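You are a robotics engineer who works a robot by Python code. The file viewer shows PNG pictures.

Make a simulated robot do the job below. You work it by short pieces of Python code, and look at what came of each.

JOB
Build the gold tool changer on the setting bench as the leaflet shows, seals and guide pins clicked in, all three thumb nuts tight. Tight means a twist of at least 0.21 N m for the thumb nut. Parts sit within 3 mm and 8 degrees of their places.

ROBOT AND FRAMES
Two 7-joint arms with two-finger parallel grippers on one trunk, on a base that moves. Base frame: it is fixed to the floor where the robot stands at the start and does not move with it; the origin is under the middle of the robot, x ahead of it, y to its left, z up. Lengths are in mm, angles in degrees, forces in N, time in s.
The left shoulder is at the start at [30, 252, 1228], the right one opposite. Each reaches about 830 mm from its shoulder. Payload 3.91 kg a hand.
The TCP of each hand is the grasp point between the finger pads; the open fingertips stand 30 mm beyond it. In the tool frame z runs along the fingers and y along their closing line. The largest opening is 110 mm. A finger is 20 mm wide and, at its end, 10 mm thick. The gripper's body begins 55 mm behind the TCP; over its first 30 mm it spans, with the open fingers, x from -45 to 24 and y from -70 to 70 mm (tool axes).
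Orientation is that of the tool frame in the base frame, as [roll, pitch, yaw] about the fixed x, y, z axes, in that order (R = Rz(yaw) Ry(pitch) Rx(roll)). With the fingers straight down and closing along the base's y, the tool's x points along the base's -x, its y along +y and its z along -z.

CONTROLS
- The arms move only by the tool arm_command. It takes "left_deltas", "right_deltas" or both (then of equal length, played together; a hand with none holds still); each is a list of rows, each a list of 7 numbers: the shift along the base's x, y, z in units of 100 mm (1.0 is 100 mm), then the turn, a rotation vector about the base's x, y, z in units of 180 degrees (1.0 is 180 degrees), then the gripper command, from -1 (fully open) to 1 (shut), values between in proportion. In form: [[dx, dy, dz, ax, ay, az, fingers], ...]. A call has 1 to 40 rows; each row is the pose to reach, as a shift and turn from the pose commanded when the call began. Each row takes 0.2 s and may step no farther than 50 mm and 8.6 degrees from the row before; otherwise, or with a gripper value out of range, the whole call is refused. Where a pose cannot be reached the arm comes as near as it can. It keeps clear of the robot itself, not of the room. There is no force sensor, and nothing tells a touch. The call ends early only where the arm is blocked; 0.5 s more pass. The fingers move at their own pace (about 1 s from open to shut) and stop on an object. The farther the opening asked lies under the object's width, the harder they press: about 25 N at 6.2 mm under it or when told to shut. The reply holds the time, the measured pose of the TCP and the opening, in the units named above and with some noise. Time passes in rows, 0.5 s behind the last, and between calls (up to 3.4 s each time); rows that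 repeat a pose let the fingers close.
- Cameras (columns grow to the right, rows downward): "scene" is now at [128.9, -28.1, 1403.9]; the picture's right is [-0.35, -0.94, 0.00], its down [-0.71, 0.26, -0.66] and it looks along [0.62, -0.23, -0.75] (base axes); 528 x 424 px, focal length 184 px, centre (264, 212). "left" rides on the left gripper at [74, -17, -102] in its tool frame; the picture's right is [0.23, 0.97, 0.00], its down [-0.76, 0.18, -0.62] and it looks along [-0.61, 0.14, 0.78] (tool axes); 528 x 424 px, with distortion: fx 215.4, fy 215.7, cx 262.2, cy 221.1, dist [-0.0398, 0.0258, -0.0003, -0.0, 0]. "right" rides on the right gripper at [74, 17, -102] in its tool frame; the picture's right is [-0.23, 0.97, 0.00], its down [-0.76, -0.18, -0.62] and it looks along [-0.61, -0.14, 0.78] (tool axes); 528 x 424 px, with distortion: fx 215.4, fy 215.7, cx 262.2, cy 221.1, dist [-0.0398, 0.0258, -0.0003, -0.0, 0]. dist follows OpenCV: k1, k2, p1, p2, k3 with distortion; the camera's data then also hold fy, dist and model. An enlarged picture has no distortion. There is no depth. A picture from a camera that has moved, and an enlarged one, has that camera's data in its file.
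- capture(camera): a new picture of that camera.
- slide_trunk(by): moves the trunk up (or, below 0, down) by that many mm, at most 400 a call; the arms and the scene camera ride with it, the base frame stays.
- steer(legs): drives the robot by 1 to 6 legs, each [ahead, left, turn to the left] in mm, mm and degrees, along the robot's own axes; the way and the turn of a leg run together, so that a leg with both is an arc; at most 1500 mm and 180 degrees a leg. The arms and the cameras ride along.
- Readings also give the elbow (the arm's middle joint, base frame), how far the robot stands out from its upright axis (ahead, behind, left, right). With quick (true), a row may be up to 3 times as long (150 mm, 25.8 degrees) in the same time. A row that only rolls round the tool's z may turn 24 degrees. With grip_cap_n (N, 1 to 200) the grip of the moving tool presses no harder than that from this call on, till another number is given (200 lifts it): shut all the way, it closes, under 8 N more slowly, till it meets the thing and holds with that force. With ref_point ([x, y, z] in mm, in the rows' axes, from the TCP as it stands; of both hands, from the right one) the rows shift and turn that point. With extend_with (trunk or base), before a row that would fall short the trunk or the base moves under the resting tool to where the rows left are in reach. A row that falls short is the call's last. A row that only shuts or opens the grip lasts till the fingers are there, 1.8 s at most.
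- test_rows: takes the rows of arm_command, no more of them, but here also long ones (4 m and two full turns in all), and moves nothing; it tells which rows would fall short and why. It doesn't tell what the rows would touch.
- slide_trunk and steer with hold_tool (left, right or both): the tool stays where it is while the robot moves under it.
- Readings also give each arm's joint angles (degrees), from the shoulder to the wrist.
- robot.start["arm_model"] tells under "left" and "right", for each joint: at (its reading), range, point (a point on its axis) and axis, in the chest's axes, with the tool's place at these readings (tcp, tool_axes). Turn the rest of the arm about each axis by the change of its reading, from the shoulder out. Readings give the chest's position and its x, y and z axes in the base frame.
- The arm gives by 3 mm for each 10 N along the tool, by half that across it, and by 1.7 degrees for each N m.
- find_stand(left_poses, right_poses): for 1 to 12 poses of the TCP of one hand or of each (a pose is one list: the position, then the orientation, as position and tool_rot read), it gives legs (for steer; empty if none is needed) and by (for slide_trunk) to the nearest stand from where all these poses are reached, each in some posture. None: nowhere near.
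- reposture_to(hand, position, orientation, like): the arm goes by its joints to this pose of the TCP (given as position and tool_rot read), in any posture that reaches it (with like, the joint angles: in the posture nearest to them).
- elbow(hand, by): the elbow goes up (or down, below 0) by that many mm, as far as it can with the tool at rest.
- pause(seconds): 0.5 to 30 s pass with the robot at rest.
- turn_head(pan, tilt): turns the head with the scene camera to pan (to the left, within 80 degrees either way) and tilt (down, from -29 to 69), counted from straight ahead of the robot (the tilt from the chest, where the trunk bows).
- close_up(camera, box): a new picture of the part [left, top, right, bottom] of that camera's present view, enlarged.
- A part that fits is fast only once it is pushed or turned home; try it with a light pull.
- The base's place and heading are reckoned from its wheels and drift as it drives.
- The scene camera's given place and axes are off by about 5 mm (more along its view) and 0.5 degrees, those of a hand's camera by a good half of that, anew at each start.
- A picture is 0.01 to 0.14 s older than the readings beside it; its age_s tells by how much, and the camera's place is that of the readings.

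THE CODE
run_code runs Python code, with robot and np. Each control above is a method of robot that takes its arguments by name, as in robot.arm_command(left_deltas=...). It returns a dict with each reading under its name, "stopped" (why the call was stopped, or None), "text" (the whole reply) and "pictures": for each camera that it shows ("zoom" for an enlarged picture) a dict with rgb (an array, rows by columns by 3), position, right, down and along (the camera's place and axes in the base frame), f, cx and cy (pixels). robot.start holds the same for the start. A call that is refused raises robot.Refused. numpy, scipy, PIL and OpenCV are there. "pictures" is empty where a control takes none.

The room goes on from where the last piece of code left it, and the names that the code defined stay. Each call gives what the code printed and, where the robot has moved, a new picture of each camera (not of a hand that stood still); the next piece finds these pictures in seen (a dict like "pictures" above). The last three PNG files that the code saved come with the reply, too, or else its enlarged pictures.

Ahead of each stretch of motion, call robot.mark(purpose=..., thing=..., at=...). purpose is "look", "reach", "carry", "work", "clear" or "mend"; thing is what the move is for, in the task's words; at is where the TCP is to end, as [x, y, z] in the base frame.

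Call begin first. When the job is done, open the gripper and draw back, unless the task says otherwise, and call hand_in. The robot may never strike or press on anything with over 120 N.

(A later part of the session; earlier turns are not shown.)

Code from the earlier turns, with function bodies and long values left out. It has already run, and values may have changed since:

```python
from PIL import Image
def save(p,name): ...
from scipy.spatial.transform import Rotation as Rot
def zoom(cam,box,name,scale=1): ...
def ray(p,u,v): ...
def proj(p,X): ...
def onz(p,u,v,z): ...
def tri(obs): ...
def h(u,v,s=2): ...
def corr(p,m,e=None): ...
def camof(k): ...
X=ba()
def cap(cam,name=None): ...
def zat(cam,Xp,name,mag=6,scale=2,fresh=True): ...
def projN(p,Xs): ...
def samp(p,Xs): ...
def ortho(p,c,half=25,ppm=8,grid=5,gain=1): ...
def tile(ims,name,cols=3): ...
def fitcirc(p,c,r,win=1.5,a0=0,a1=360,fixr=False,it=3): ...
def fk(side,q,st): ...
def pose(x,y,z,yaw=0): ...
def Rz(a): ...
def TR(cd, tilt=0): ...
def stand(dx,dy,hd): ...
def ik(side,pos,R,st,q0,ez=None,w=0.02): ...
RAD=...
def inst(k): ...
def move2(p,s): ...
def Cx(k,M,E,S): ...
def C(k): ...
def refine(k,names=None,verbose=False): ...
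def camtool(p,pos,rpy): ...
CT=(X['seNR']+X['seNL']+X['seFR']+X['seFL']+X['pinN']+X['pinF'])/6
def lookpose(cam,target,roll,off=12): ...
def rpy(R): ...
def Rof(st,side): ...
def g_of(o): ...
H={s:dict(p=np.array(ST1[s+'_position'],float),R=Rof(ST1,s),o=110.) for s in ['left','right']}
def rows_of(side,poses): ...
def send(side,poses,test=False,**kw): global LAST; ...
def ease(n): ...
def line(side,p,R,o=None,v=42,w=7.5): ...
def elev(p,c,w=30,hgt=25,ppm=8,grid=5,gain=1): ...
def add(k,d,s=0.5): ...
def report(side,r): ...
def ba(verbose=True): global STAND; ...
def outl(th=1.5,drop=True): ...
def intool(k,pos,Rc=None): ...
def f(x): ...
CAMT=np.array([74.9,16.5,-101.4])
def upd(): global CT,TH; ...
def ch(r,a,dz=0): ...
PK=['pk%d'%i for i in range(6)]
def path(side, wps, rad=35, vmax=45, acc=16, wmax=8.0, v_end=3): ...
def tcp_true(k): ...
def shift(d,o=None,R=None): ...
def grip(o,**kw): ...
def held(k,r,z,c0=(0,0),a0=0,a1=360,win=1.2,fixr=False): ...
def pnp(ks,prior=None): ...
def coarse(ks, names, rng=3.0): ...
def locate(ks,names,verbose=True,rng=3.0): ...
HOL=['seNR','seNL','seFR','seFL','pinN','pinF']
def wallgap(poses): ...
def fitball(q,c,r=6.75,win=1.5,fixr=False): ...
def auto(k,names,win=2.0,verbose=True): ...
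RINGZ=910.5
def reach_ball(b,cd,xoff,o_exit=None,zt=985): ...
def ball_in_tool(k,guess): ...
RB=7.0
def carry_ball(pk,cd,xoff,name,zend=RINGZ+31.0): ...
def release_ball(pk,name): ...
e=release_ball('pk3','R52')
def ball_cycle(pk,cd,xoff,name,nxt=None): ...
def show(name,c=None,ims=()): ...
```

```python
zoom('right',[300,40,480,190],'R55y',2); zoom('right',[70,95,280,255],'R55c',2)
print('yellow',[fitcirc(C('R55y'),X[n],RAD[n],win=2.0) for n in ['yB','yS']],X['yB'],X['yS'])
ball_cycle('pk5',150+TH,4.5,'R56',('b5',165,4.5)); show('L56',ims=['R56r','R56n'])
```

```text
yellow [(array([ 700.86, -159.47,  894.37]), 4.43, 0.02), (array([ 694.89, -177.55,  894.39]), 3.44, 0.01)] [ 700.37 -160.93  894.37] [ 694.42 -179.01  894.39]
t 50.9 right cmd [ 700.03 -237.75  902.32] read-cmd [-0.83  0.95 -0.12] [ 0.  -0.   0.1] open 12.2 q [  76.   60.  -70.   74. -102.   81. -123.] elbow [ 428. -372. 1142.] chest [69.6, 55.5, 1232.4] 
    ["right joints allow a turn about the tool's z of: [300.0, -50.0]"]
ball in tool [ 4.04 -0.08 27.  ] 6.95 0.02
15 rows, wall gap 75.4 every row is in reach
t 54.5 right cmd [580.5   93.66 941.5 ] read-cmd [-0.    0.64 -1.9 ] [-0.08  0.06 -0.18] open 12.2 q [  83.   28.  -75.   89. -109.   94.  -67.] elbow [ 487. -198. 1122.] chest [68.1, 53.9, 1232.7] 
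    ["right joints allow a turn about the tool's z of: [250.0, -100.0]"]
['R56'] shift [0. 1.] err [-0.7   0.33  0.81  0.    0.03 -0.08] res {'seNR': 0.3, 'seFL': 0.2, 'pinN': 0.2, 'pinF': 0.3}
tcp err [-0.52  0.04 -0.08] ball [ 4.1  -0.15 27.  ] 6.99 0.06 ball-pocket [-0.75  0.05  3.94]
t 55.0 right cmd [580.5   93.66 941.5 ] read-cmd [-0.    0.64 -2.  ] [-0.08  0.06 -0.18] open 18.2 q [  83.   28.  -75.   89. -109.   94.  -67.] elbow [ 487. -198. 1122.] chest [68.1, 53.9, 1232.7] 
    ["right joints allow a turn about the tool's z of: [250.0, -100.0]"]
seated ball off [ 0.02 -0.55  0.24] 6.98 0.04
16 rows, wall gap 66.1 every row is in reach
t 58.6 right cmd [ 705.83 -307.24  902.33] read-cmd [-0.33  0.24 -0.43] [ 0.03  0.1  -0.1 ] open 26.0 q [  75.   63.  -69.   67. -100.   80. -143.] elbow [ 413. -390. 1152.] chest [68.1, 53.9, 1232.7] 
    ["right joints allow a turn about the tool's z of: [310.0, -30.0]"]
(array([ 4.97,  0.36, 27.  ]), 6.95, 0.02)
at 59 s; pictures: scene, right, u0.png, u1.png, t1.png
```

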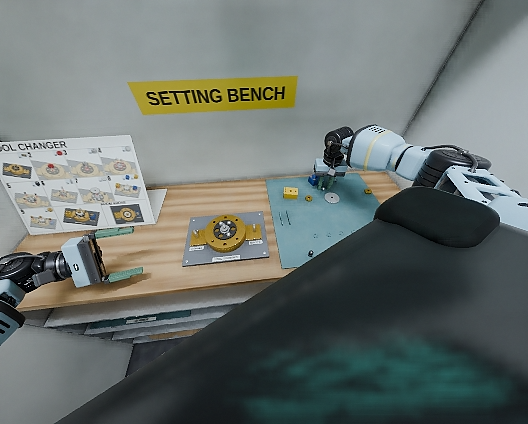

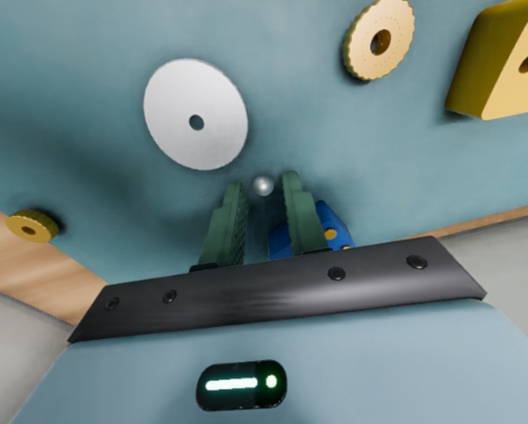

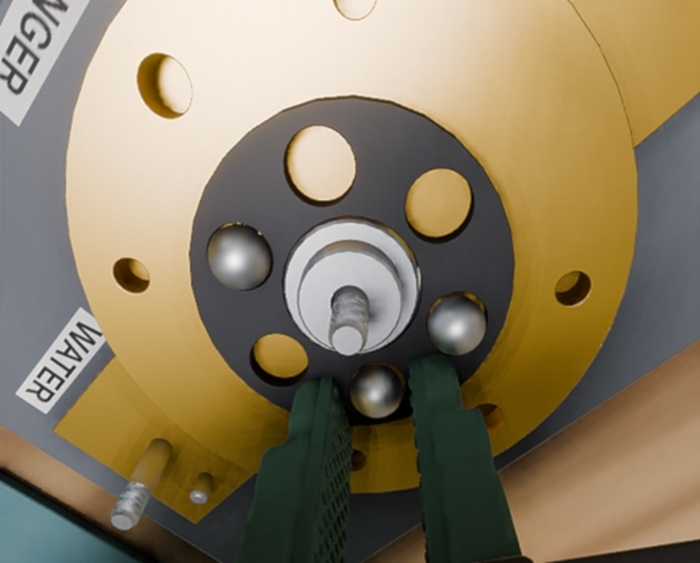

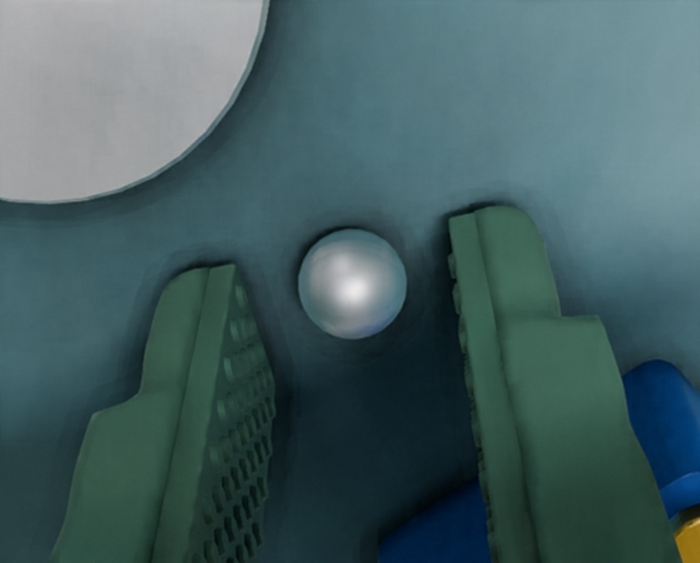

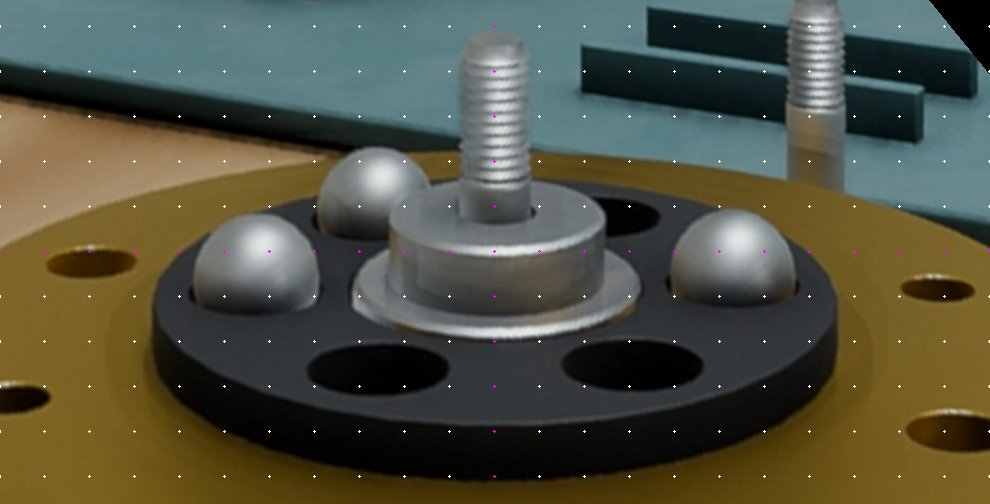

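```python
zoom('right',[130,45,270,180],'R57c',2); print('cover',fitcirc(C('R57c'),X['cover'],28.8,win=2),X['cover'])
ball_cycle('pk4',90+TH,4.5,'R58',('b3',100,-4.5)); show('L58',ims=['R58r','R58n'])
```

```text
cover (array([ 647.82, -320.68,  874.64]), 29.21, 0.06) [ 648.07 -320.73  874.64]
t 59.1 right cmd [ 705.83 -307.24  902.33] read-cmd [-0.23  0.24 -0.43] [ 0.03  0.1  -0.1 ] open 12.2 q [  75.   63.  -69.   67. -100.   80. -143.] elbow [ 413. -390. 1152.] chest [68.1, 53.9, 1232.7] 
    ["right joints allow a turn about the tool's z of: [310.0, -30.0]"]
ball in tool [ 5.06 -0.   27.  ] 6.95 0.03
18 rows, wall gap 66.1 every row is in reach
t 63.1 right cmd [552.67  79.87 941.5 ] read-cmd [-0.17  0.33  0.3 ] [0.21 0.08 0.12] open 12.2 q [  80.   31.  -73.   97. -111.   96.   -3.] elbow [ 480. -221. 1112.] chest [68.3, 54.1, 1232.5] 
    ["right joints allow a turn about the tool's z of: [180.0, -170.0]"]
['R58'] shift [1.5 1.5] err [-0.94  0.99  1.88  0.   -0.03  0.02] res {'seNR': 0.1, 'seNL': 0.1, 'seFR': 0.1, 'seFL': 0.1, 'pinN': 0.0, 'pinF': 0.1}
tcp err [-0.7  -0.22  0.93] ball [ 4.98 -0.22 27.  ] 6.76 0.17 ball-pocket [-0.9  -0.12  4.96]
t 63.9 right cmd [552.67  79.87 941.5 ] read-cmd [-0.17  0.13  0.1 ] [0.21 0.08 0.12] open 18.2 q [  80.   31.  -73.   97. -111.   96.   -3.] elbow [ 480. -221. 1112.] chest [68.3, 54.0, 1232.4] 
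    ["right joints allow a turn about the tool's z of: [180.0, -170.0]"]
seated ball off [-0.31 -0.14  0.12] 7.03 0.05
18 rows, wall gap 241.0 every row is in reach
t 67.8 right cmd [ 503.64 -417.53  902.32] read-cmd [-0.94  1.13 -0.82] [ 0.08  0.12 -0.2 ] open 26.2 q [ 62. 102. -80. 106. -90.  57. -75.] elbow [ 260. -495. 1259.] chest [67.8, 55.9, 1232.0] 
    ["right joints allow a turn about the tool's z of: [240.0, -90.0]"]
(array([-4.25,  1.07, 27.  ]), 6.99, 0.02)
at 68 s; pictures: scene, right, u0.png, u1.png, t1.png
```

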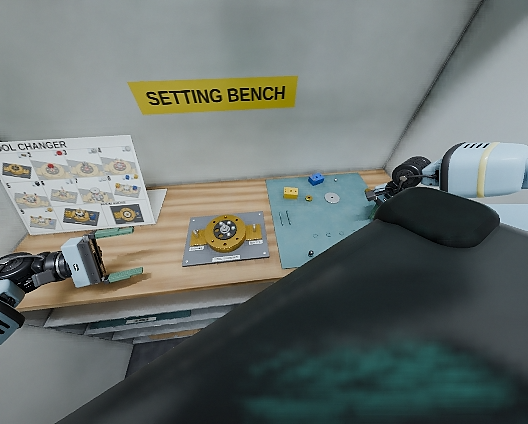

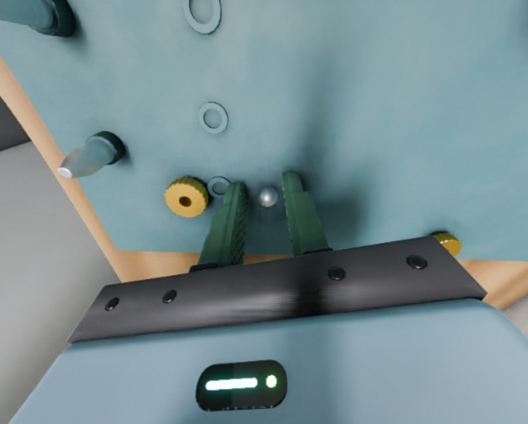

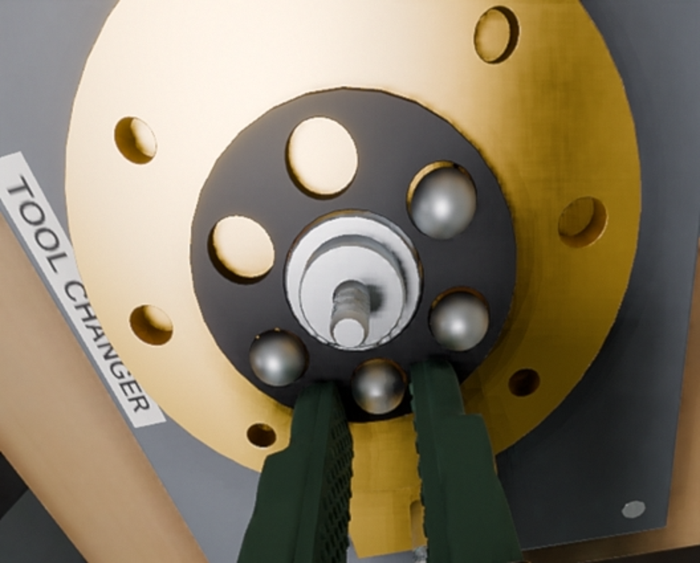

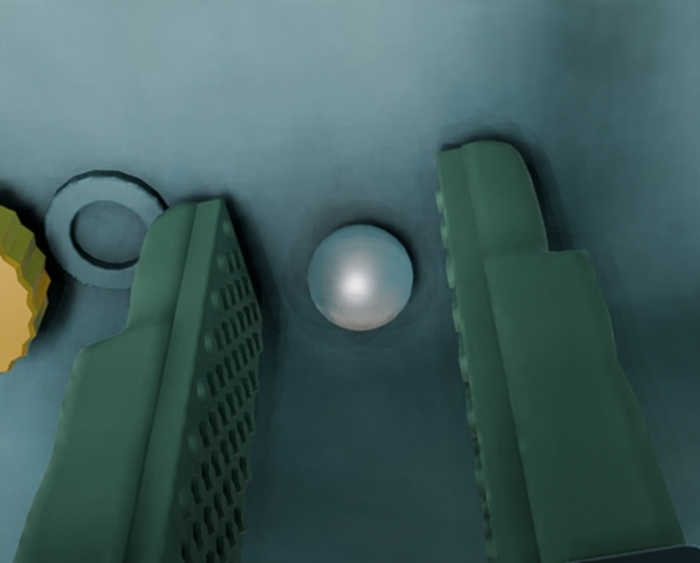

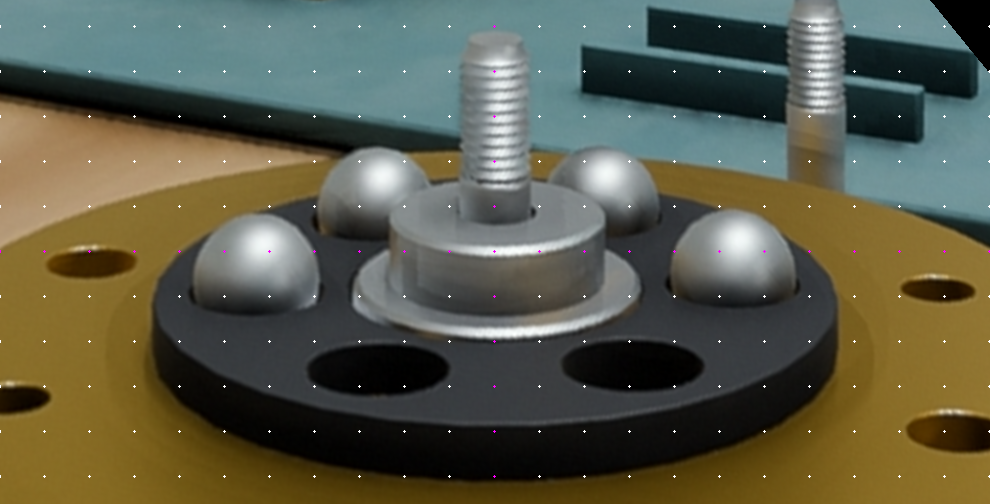

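```python
zoom('right',[40,100,172,206],'R59p',2)
ball_cycle('pk1',90+TH,-4.3,'R60',('b6',158,-4.5)); show('L60',ims=['R60r','R60n'])
```

```text
t 68.6 right cmd [ 503.64 -417.53  902.32] read-cmd [0.36 1.53 0.58] [0.08 0.12 0.2 ] open 12.3 q [ 62. 102. -80. 106. -90.  57. -76.] elbow [ 258. -497. 1259.] chest [67.8, 56.0, 1232.1] 
    ["right joints allow a turn about the tool's z of: [240.0, -90.0]"]
ball in tool [-5.07 -0.1  27.  ] 6.96 0.04
20 rows, wall gap 241.0 every row is in reach
t 73.0 right cmd [558.63 142.68 941.5 ] read-cmd [ 0.07  1.02 -1.5 ] [-0.19  0.12 -0.18] open 12.3 q [  82.   20.  -73.   85. -112.   96.   -4.] elbow [ 483. -155. 1108.] chest [67.5, 56.7, 1233.5] 
    ["right joints allow a turn about the tool's z of: [190.0, -170.0]"]
['R60'] shift [ 0.5  -0.25] err [-0.72 -0.17  0.58 -0.    0.02 -0.01] res {'seNL': 0.0, 'seFR': 0.1, 'seFL': 0.2, 'pinN': 0.1, 'pinF': 0.1}
tcp err [-0.87  0.27 -0.46] ball [-4.47 -0.93 27.  ] 7.06 0.26 ball-pocket [-1.66  0.92  3.55]
HOLD
Traceback (most recent call last):
  File "code47", line 3, in <module>
    ball_cycle('pk1',90+TH,-4.3,'R60',('b6',158,-4.5)); show('L60',ims=['R60r','R60n'])
                                                        ~~~~^^^^^^^^^^^^^^^^^^^^^^^^^^^
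  File "code44", line 13, in show
    for i,k in enumerate(ims): Image.open(k+'.png').resize((700,563)).save('u%d.png'%i)
                               ~~~~~~~~~~^^^^^^^^^^
FileNotFoundError: [Errno 2] No such file or directory: 'R60r.png'
at 73 s; pictures: scene, right, R60a.png, R60.png, L60.png
```

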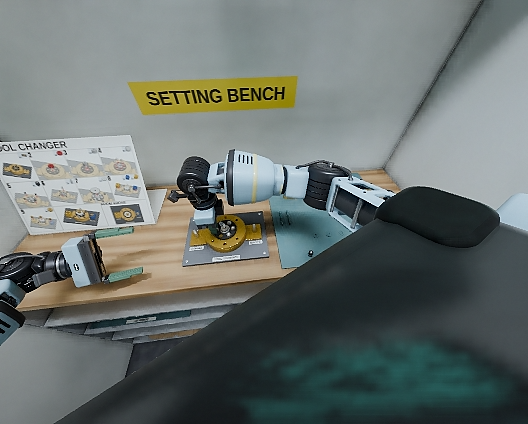

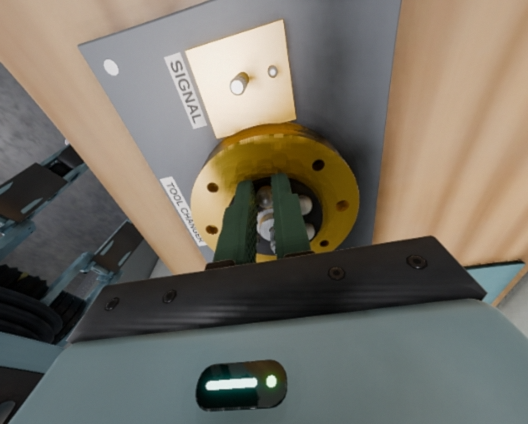

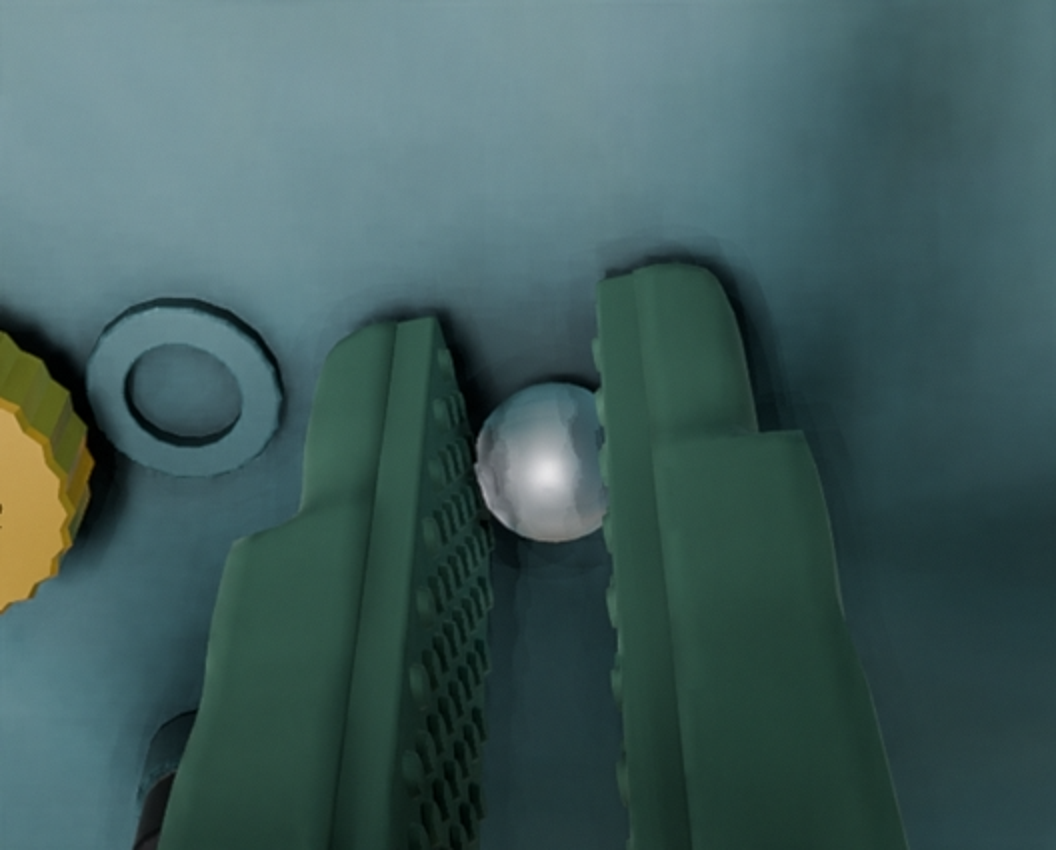

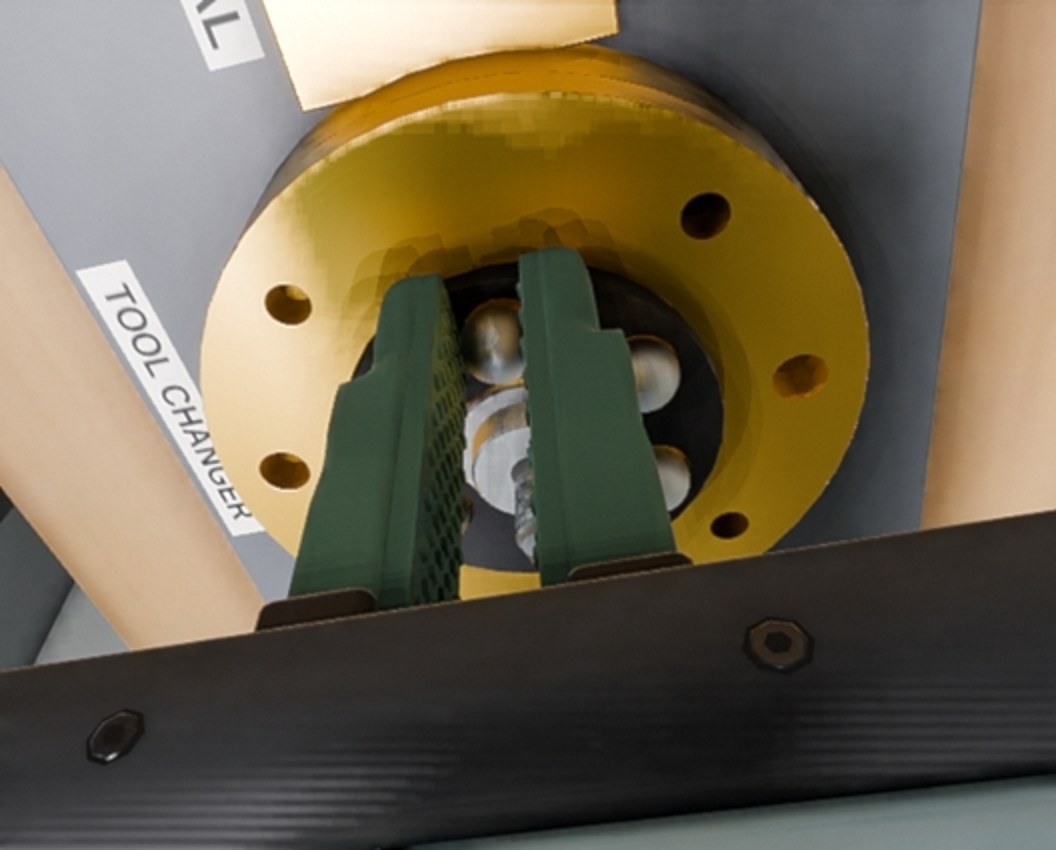

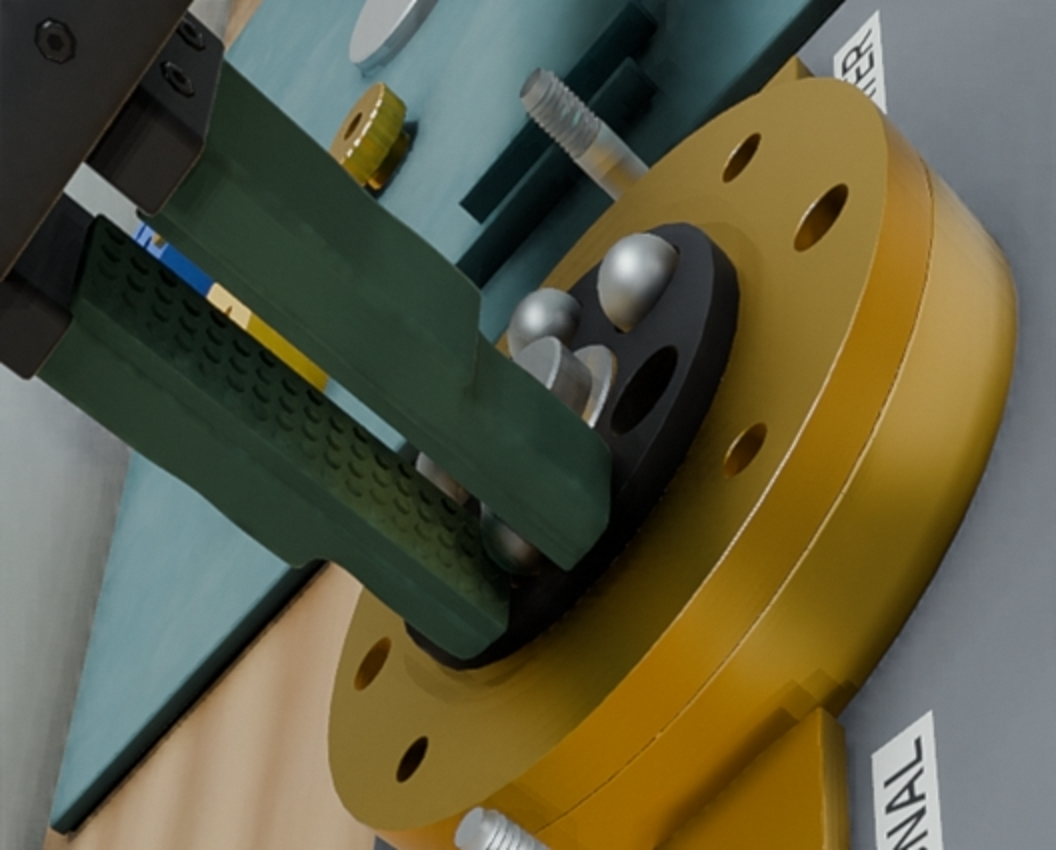

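```python
e=release_ball('pk1','R60r')
if e<1.0:
    reach_ball('b6',158,-4.5); zat('right',X['b6'],'R60n',mag=4); print(ball_in_tool('R60n',[-4.5,0,27]))
    show('L61',ims=['R60r','R60n'])
```

```text
t 73.6 right cmd [558.63 142.68 941.5 ] read-cmd [-0.03  0.92 -1.5 ] [-0.09  0.11 -0.18] open 18.3 q [  82.   20.  -73.   86. -112.   96.   -4.] elbow [ 483. -155. 1108.] chest [67.5, 56.7, 1233.5] 
    ["right joints allow a turn about the tool's z of: [190.0, -170.0]"]
seated ball off [ 0.47 -0.15  0.  ] 6.93 0.08
19 rows, wall gap 21.6 every row is in reach
t 77.8 right cmd [ 741.22 -381.82  902.34] read-cmd [-0.82  0.92 -0.44] [-0.13 -0.06  0.1 ] open 26.0 q [  79.   57.  -68.   41.  -99.   80. -156.] elbow [ 438. -362. 1148.] chest [67.5, 56.6, 1233.5] 
    ["right joints allow a turn about the tool's z of: [330.0, -10.0]"]
(array([-5.05,  0.64, 27.  ]), 6.96, 0.01)
at 78 s; pictures: scene, right, u0.png, u1.png, t1.png
```

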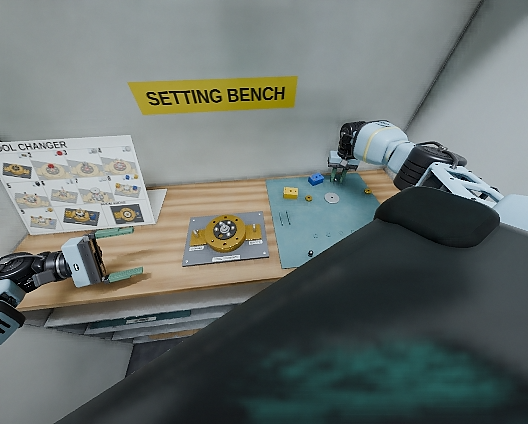

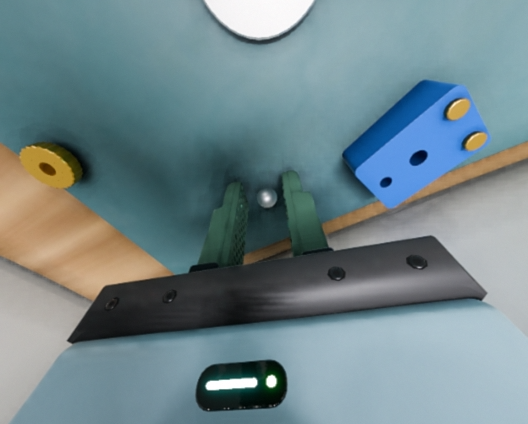

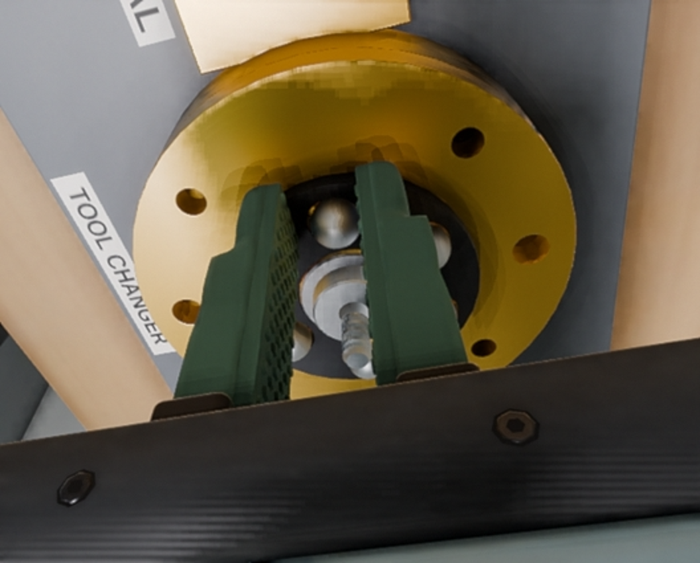

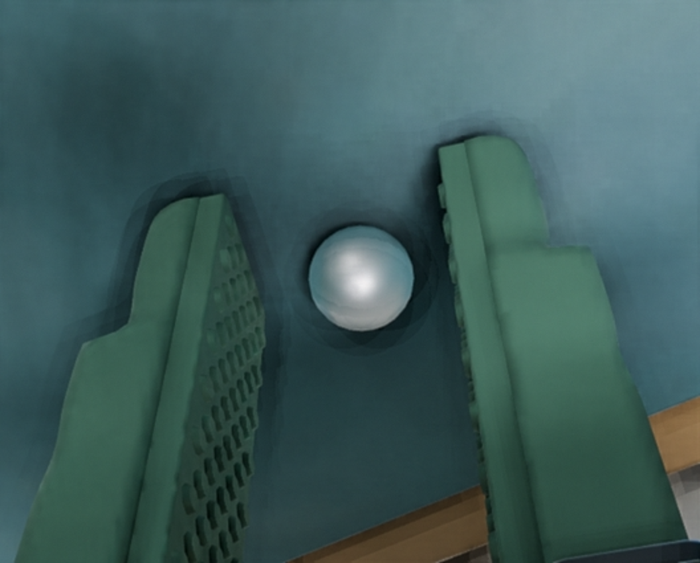

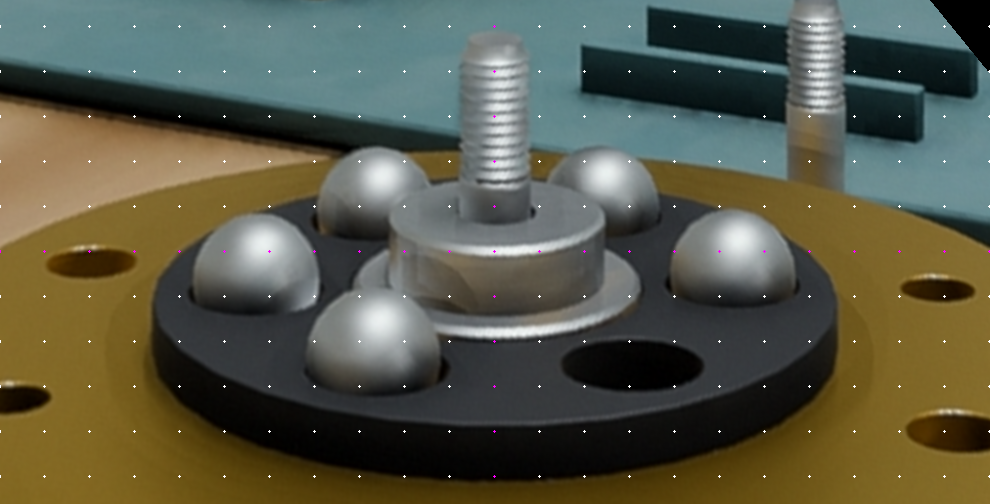

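```python
zoom('right',[330,70,506,212],'R61b',2); print('blue',[fitcirc(C('R61b'),X[n],RAD[n],win=2.0) for n in ['bB','bS']],X['bB'],X['bS'])
off=carry_ball('pk2',150+TH,-5.0,'R62')
pt,Rt=tcp_true('R62')
if np.hypot(*(pt-H['right']['p'])[:2])<1.3: release_ball('pk2','R62r')
zat('left',X['se1']+[0,0,-8],'L62s',mag=6)
tile([elev(C('L30'),X['se1'],w=18,hgt=25,ppm=16),elev(C('R22'),X['p1']-[0,0,18],w=18,hgt=25,ppm=16)],'t2')
tile([Image.open('R62r.png')],'t3')
```

```text
blue [(array([ 761.43, -294.97,  894.43]), 4.43, 0.02), (array([ 766.19, -313.42,  894.44]), 3.42, 0.02)] [ 760.79 -296.58  894.43] [ 765.58 -314.96  894.44]
t 78.6 right cmd [ 741.22 -381.82  902.34] read-cmd [-0.82  0.82 -0.24] [-0.13 -0.06  0.1 ] open 12.3 q [  79.   57.  -68.   42.  -99.   80. -156.] elbow [ 438. -362. 1148.] chest [67.5, 56.7, 1233.5] 
    ["right joints allow a turn about the tool's z of: [330.0, -10.0]"]
ball in tool [-4.87 -0.02 27.  ] 6.96 0.04
19 rows, wall gap 21.6 every row is in reach
t 82.8 right cmd [530.08 129.44 941.5 ] read-cmd [-0.58  0.46 -0.1 ] [0.14 0.02 0.22] open 12.3 q [  82.   23.  -76.   94. -111.   95.  -58.] elbow [ 485. -175. 1111.] chest [67.9, 54.6, 1232.7] 
    ["right joints allow a turn about the tool's z of: [240.0, -110.0]"]
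['R62'] shift [-1.   1.5] err [-0.24  1.44  0.19 -0.01  0.01  0.02] res {'seNR': 0.1, 'seNL': 0.1, 'seFL': 0.1, 'pinN': 0.2}
tcp err [-0.43  0.45 -0.69] ball [-4.47 -0.01 27.  ] 7.26 0.09 ball-pocket [-0.76  0.81  3.3 ]
t 83.4 right cmd [530.08 129.44 941.5 ] read-cmd [-0.58  0.26 -0.3 ] [0.14 0.02 0.22] open 18.4 q [  82.   23.  -76.   94. -111.   95.  -58.] elbow [ 485. -175. 1111.] chest [67.9, 54.6, 1232.7] 
    ["right joints allow a turn about the tool's z of: [240.0, -110.0]"]
seated ball off [0.26 0.19 0.03] 7.1 0.07
at 83 s; pictures: scene, right, L62s.png, t2.png, t3.png
```

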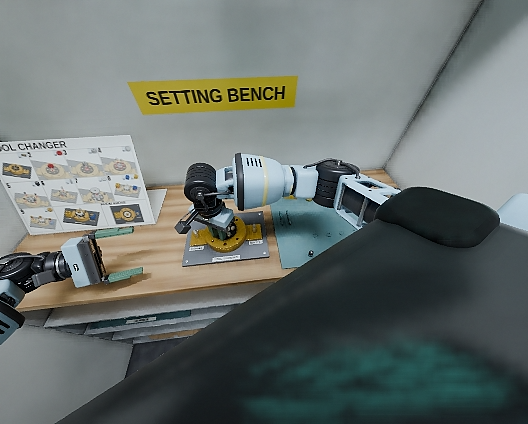

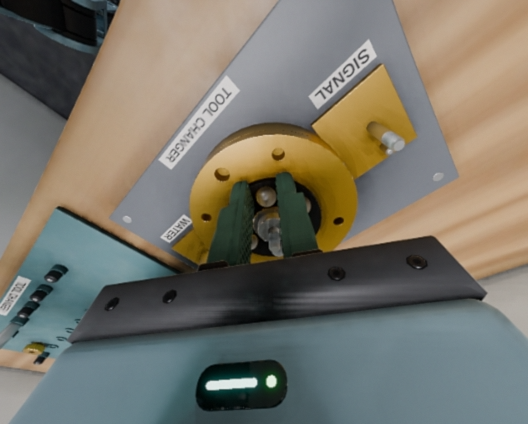

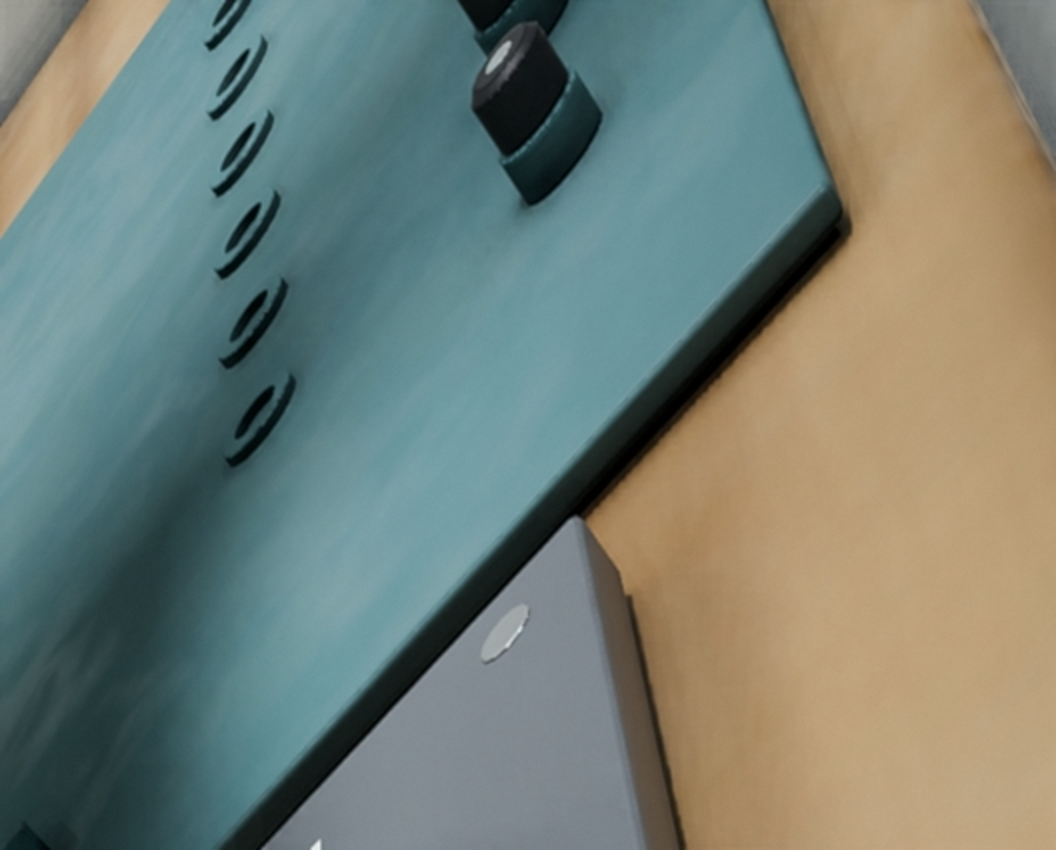

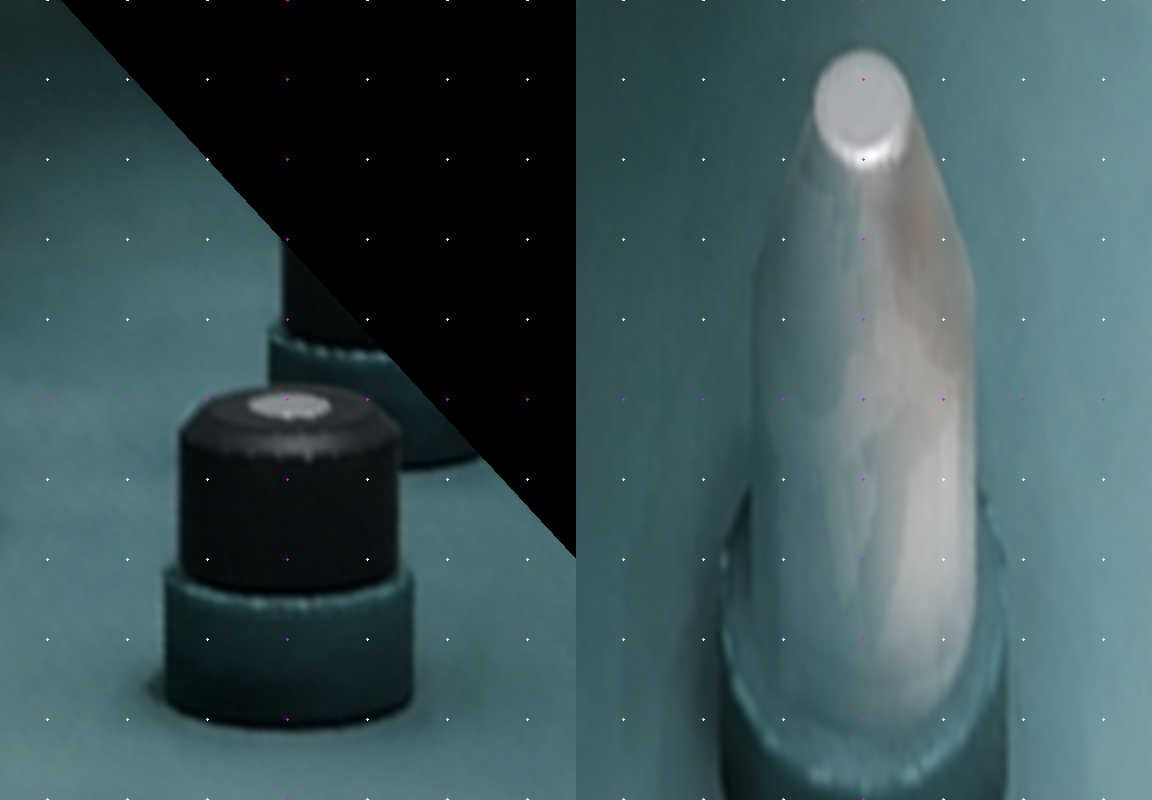

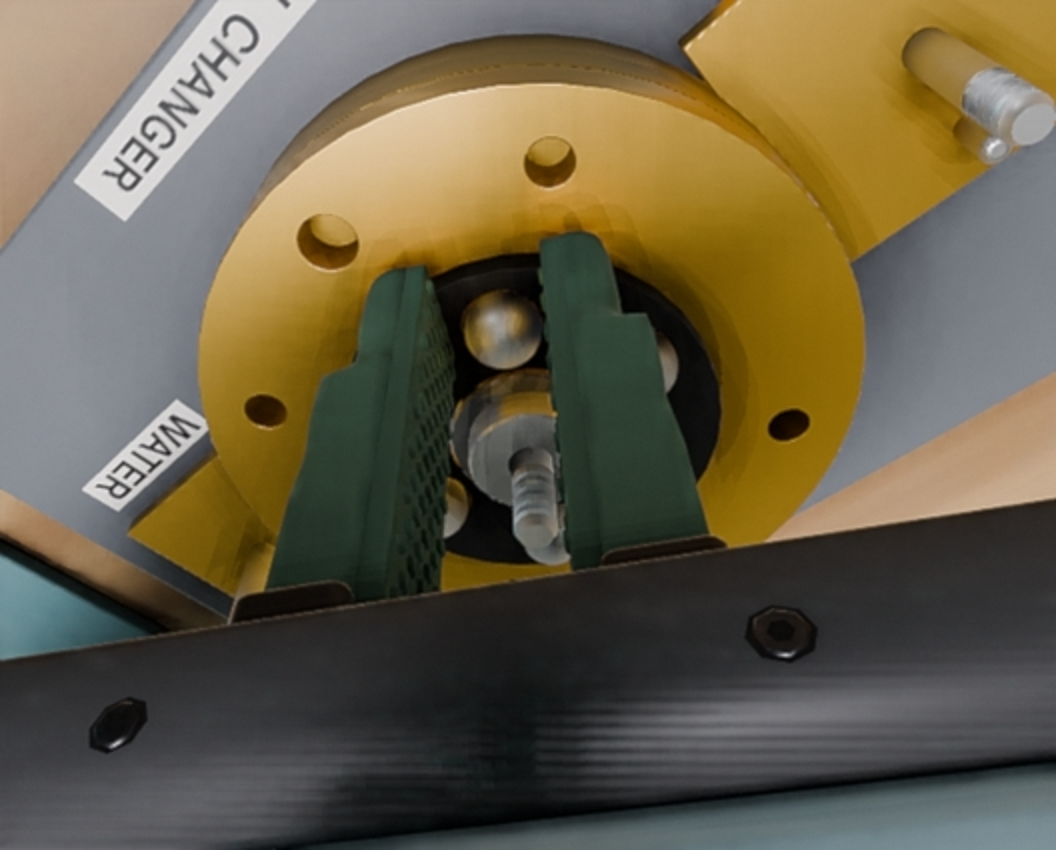

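```python
def reach(n,cd,z,o,thing,zt=985,zm=955,xoff=0,tilt=0,go=True,rad=(14,30),ex=None):
    R=TR(cd,tilt); p=np.array([X[n][0],X[n][1],z])-TR(cd)@np.array([xoff,0,0.]); p0=H['right']['p']
    tp=path('right',[((p0[0],p0[1],zt),None,ex),((p[0],p[1],zm),R,o),(p,None,o)],rad=list(rad),v_end=2)
    t=send('right',tp,test=True); print(len(tp),'rows, wall gap',wallgap(tp),t); assert t.startswith('every')
    if go: robot.mark(purpose='reach',thing=thing,at=p.tolist()); send('right',tp)
    return tp
def part_in_tool(k,r,z,guess=(0,0),win=2.0):
    q=intool(k,CAMT); c,rr,e=fitcirc(q,[guess[0],guess[1],z],r,win=win,fixr=True); return fitcirc(q,c,r,win=0.7)
print(X['se1'])
reach('se1',140,908.3,26,'seal',zm=950)
zat('right',X['se1'],'R63',mag=4); print(part_in_tool('R63',2.5,908.3-X['se1'][2]))
zat('left',X['se1'],'L63',mag=6); tile([elev(C('L63'),X['se1'],w=30,hgt=22,ppm=14)],'t1')
```

```text
[ 429.11 -143.12  886.5 ]
13 rows, wall gap 277.6 every row is in reach
t 86.4 right cmd [ 429.11 -143.12  908.3 ] read-cmd [-1.21  0.92  0.8 ] [ 0.09 -0.21 -0.1 ] open 26.4 q [  63.   75.  -74.  137. -116.   81.  -57.] elbow [ 365. -440. 1154.] chest [67.8, 54.5, 1232.7] 
    ["right joints allow a turn about the tool's z of: [230.0, -110.0]"]
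(array([-0.48,  0.12, 21.8 ]), 2.54, 0.02)
at 86 s; pictures: scene, right, R63.png, L63.png, t1.png
```

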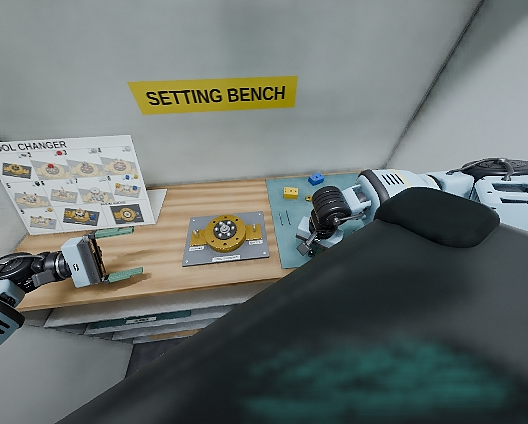

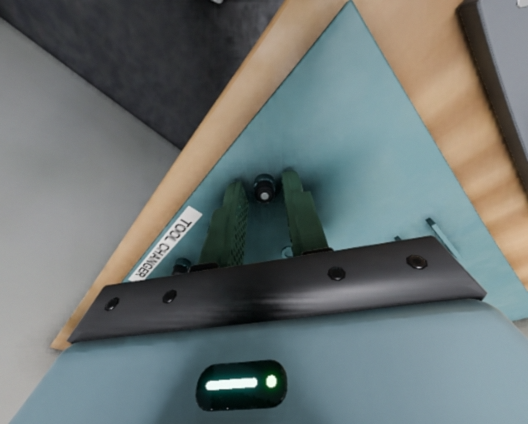

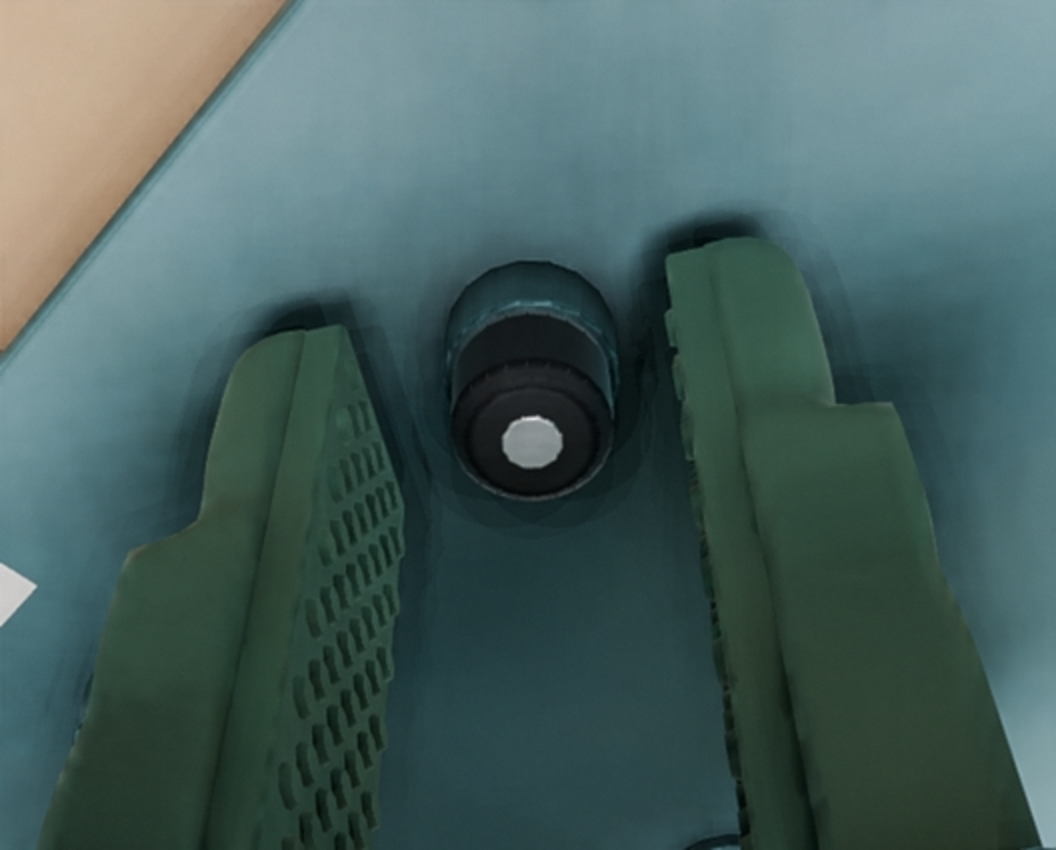

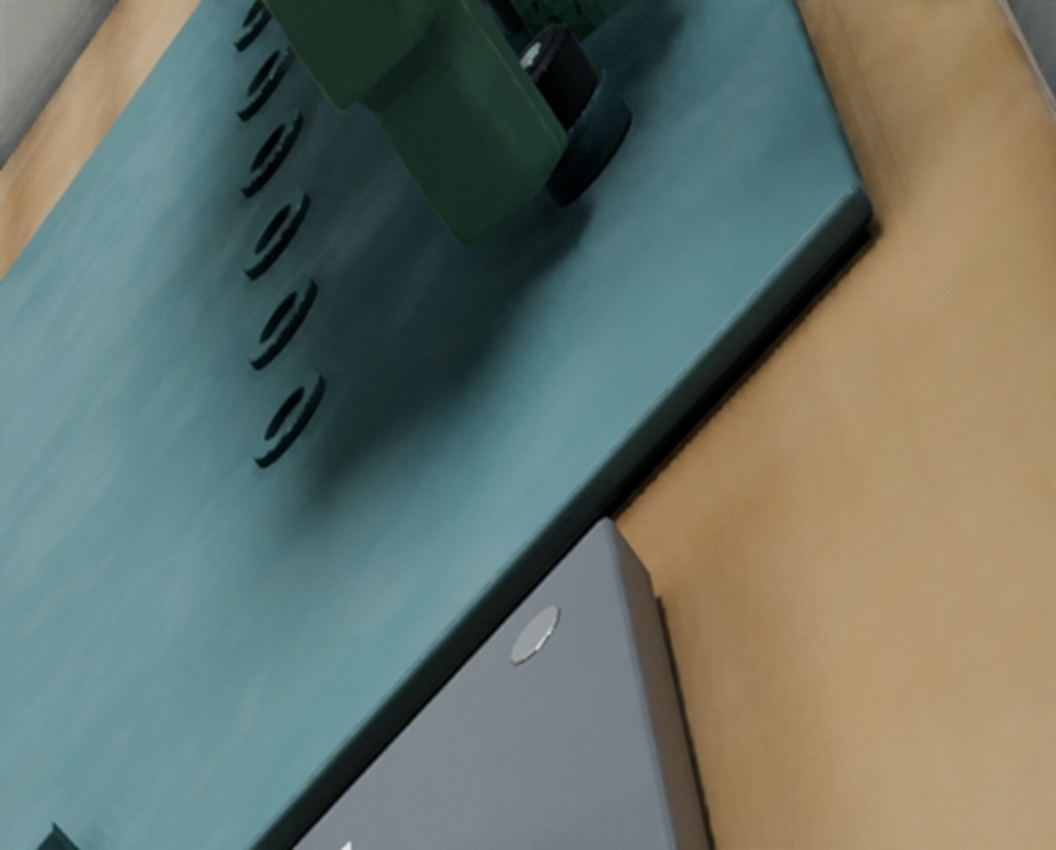

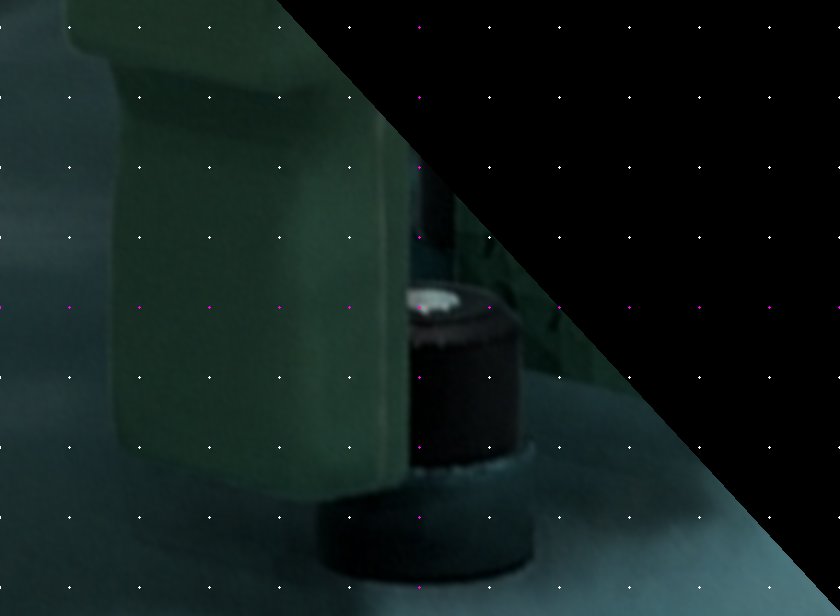

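```python
TOPZ=CT[2]
def carry_to(tgt,cd,c,z,thing,zl=955,zt=990,tilt=0,rad=(22,20),zfinal=None):
    R=TR(cd,tilt); p=np.array(tgt,float)-R@c; p[2]=z; p0=H['right']['p']
    tp=path('right',[((p0[0],p0[1],zl),None,None),((p[0],p[1],zt),R,None),(p,None,None)],rad=list(rad),v_end=1.5)
    t=send('right',tp,test=True); print(len(tp),'rows, wall gap',wallgap(tp),t); assert t.startswith('every')
    robot.mark(purpose='carry',thing=thing,at=[p[0],p[1],z if zfinal is None else zfinal]); send('right',tp)
r=grip(0)
zat('right',X['se1'],'R64',mag=4); c,rr,e=part_in_tool('R64',2.5,21.8); print(c,rr,e)
assert 11<r['right_opening']<15
carry_to(X['seNL'],122,c,TOPZ+3.5+39.8,'seal',zfinal=936.2)
zat('right',CT,'R65',mag=1.7); zat('right',H['right']['p']-[0,0,25],'R65z',mag=5); zat('left',X['seNL']+[10,-10,10],'L65',mag=6)
locate('R65',HOL); locate('L65',HOL,rng=2)
pt,Rt=tcp_true('R65'); print('tcp err',pt-H['right']['p'],Rot.from_matrix(Rt@H['right']['R'].T).as_rotvec(degrees=True))
c2,rr,e=part_in_tool('R65z',2.5,21.8); cw=pt+Rt@c2; print(c2,rr,e,'off',cw-X['seNL'])
tile([elev(C('L65'),X['seNL']+[0,0,12],w=22,hgt=20,ppm=20,gain=1.5)],'t1')
```

```text
t 87.2 right cmd [ 429.11 -143.12  908.3 ] read-cmd [-1.21  0.92  0.7 ] [ 0.09 -0.21 -0.1 ] open 12.8 q [  63.   75.  -74.  137. -116.   81.  -57.] elbow [ 364. -440. 1155.] chest [67.9, 54.6, 1232.7] 
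    ["right joints allow a turn about the tool's z of: [230.0, -110.0]"]
[-0.5  -0.07 21.8 ] 2.54 0.02
14 rows, wall gap 279.2 every row is in reach
t 90.5 right cmd [520.98 153.35 947.7 ] read-cmd [-1.08  1.35  0.4 ] [-0.   0.   0.1] open 12.8 q [  82.   19.  -75.   92. -111.   98.  -34.] elbow [ 482. -151. 1105.] chest [67.8, 54.5, 1233.0] 
    ["right joints allow a turn about the tool's z of: [210.0, -140.0]"]
['R65'] shift [ 1.25 -0.5 ] err [-0.68 -0.74  0.39  0.02 -0.02 -0.  ] res {'seFL': 0.0, 'pinN': 0.0}
['L65'] shift [ 0.25 -1.75] err [ 0.16  0.55  0.41 -0.01  0.03 -0.01] res {'seNR': 0.0, 'seNL': 0.0, 'pinN': 0.0, 'pinF': 0.0}
tcp err [ 0.09 -0.31  0.42] [0.24 0.14 0.02]
[-0.5  -0.02 21.8 ] 2.55 0.03 off [ 0.09 -0.19 21.91]
at 90 s; pictures: scene, right, R65z.png, L65.png, t1.png
```

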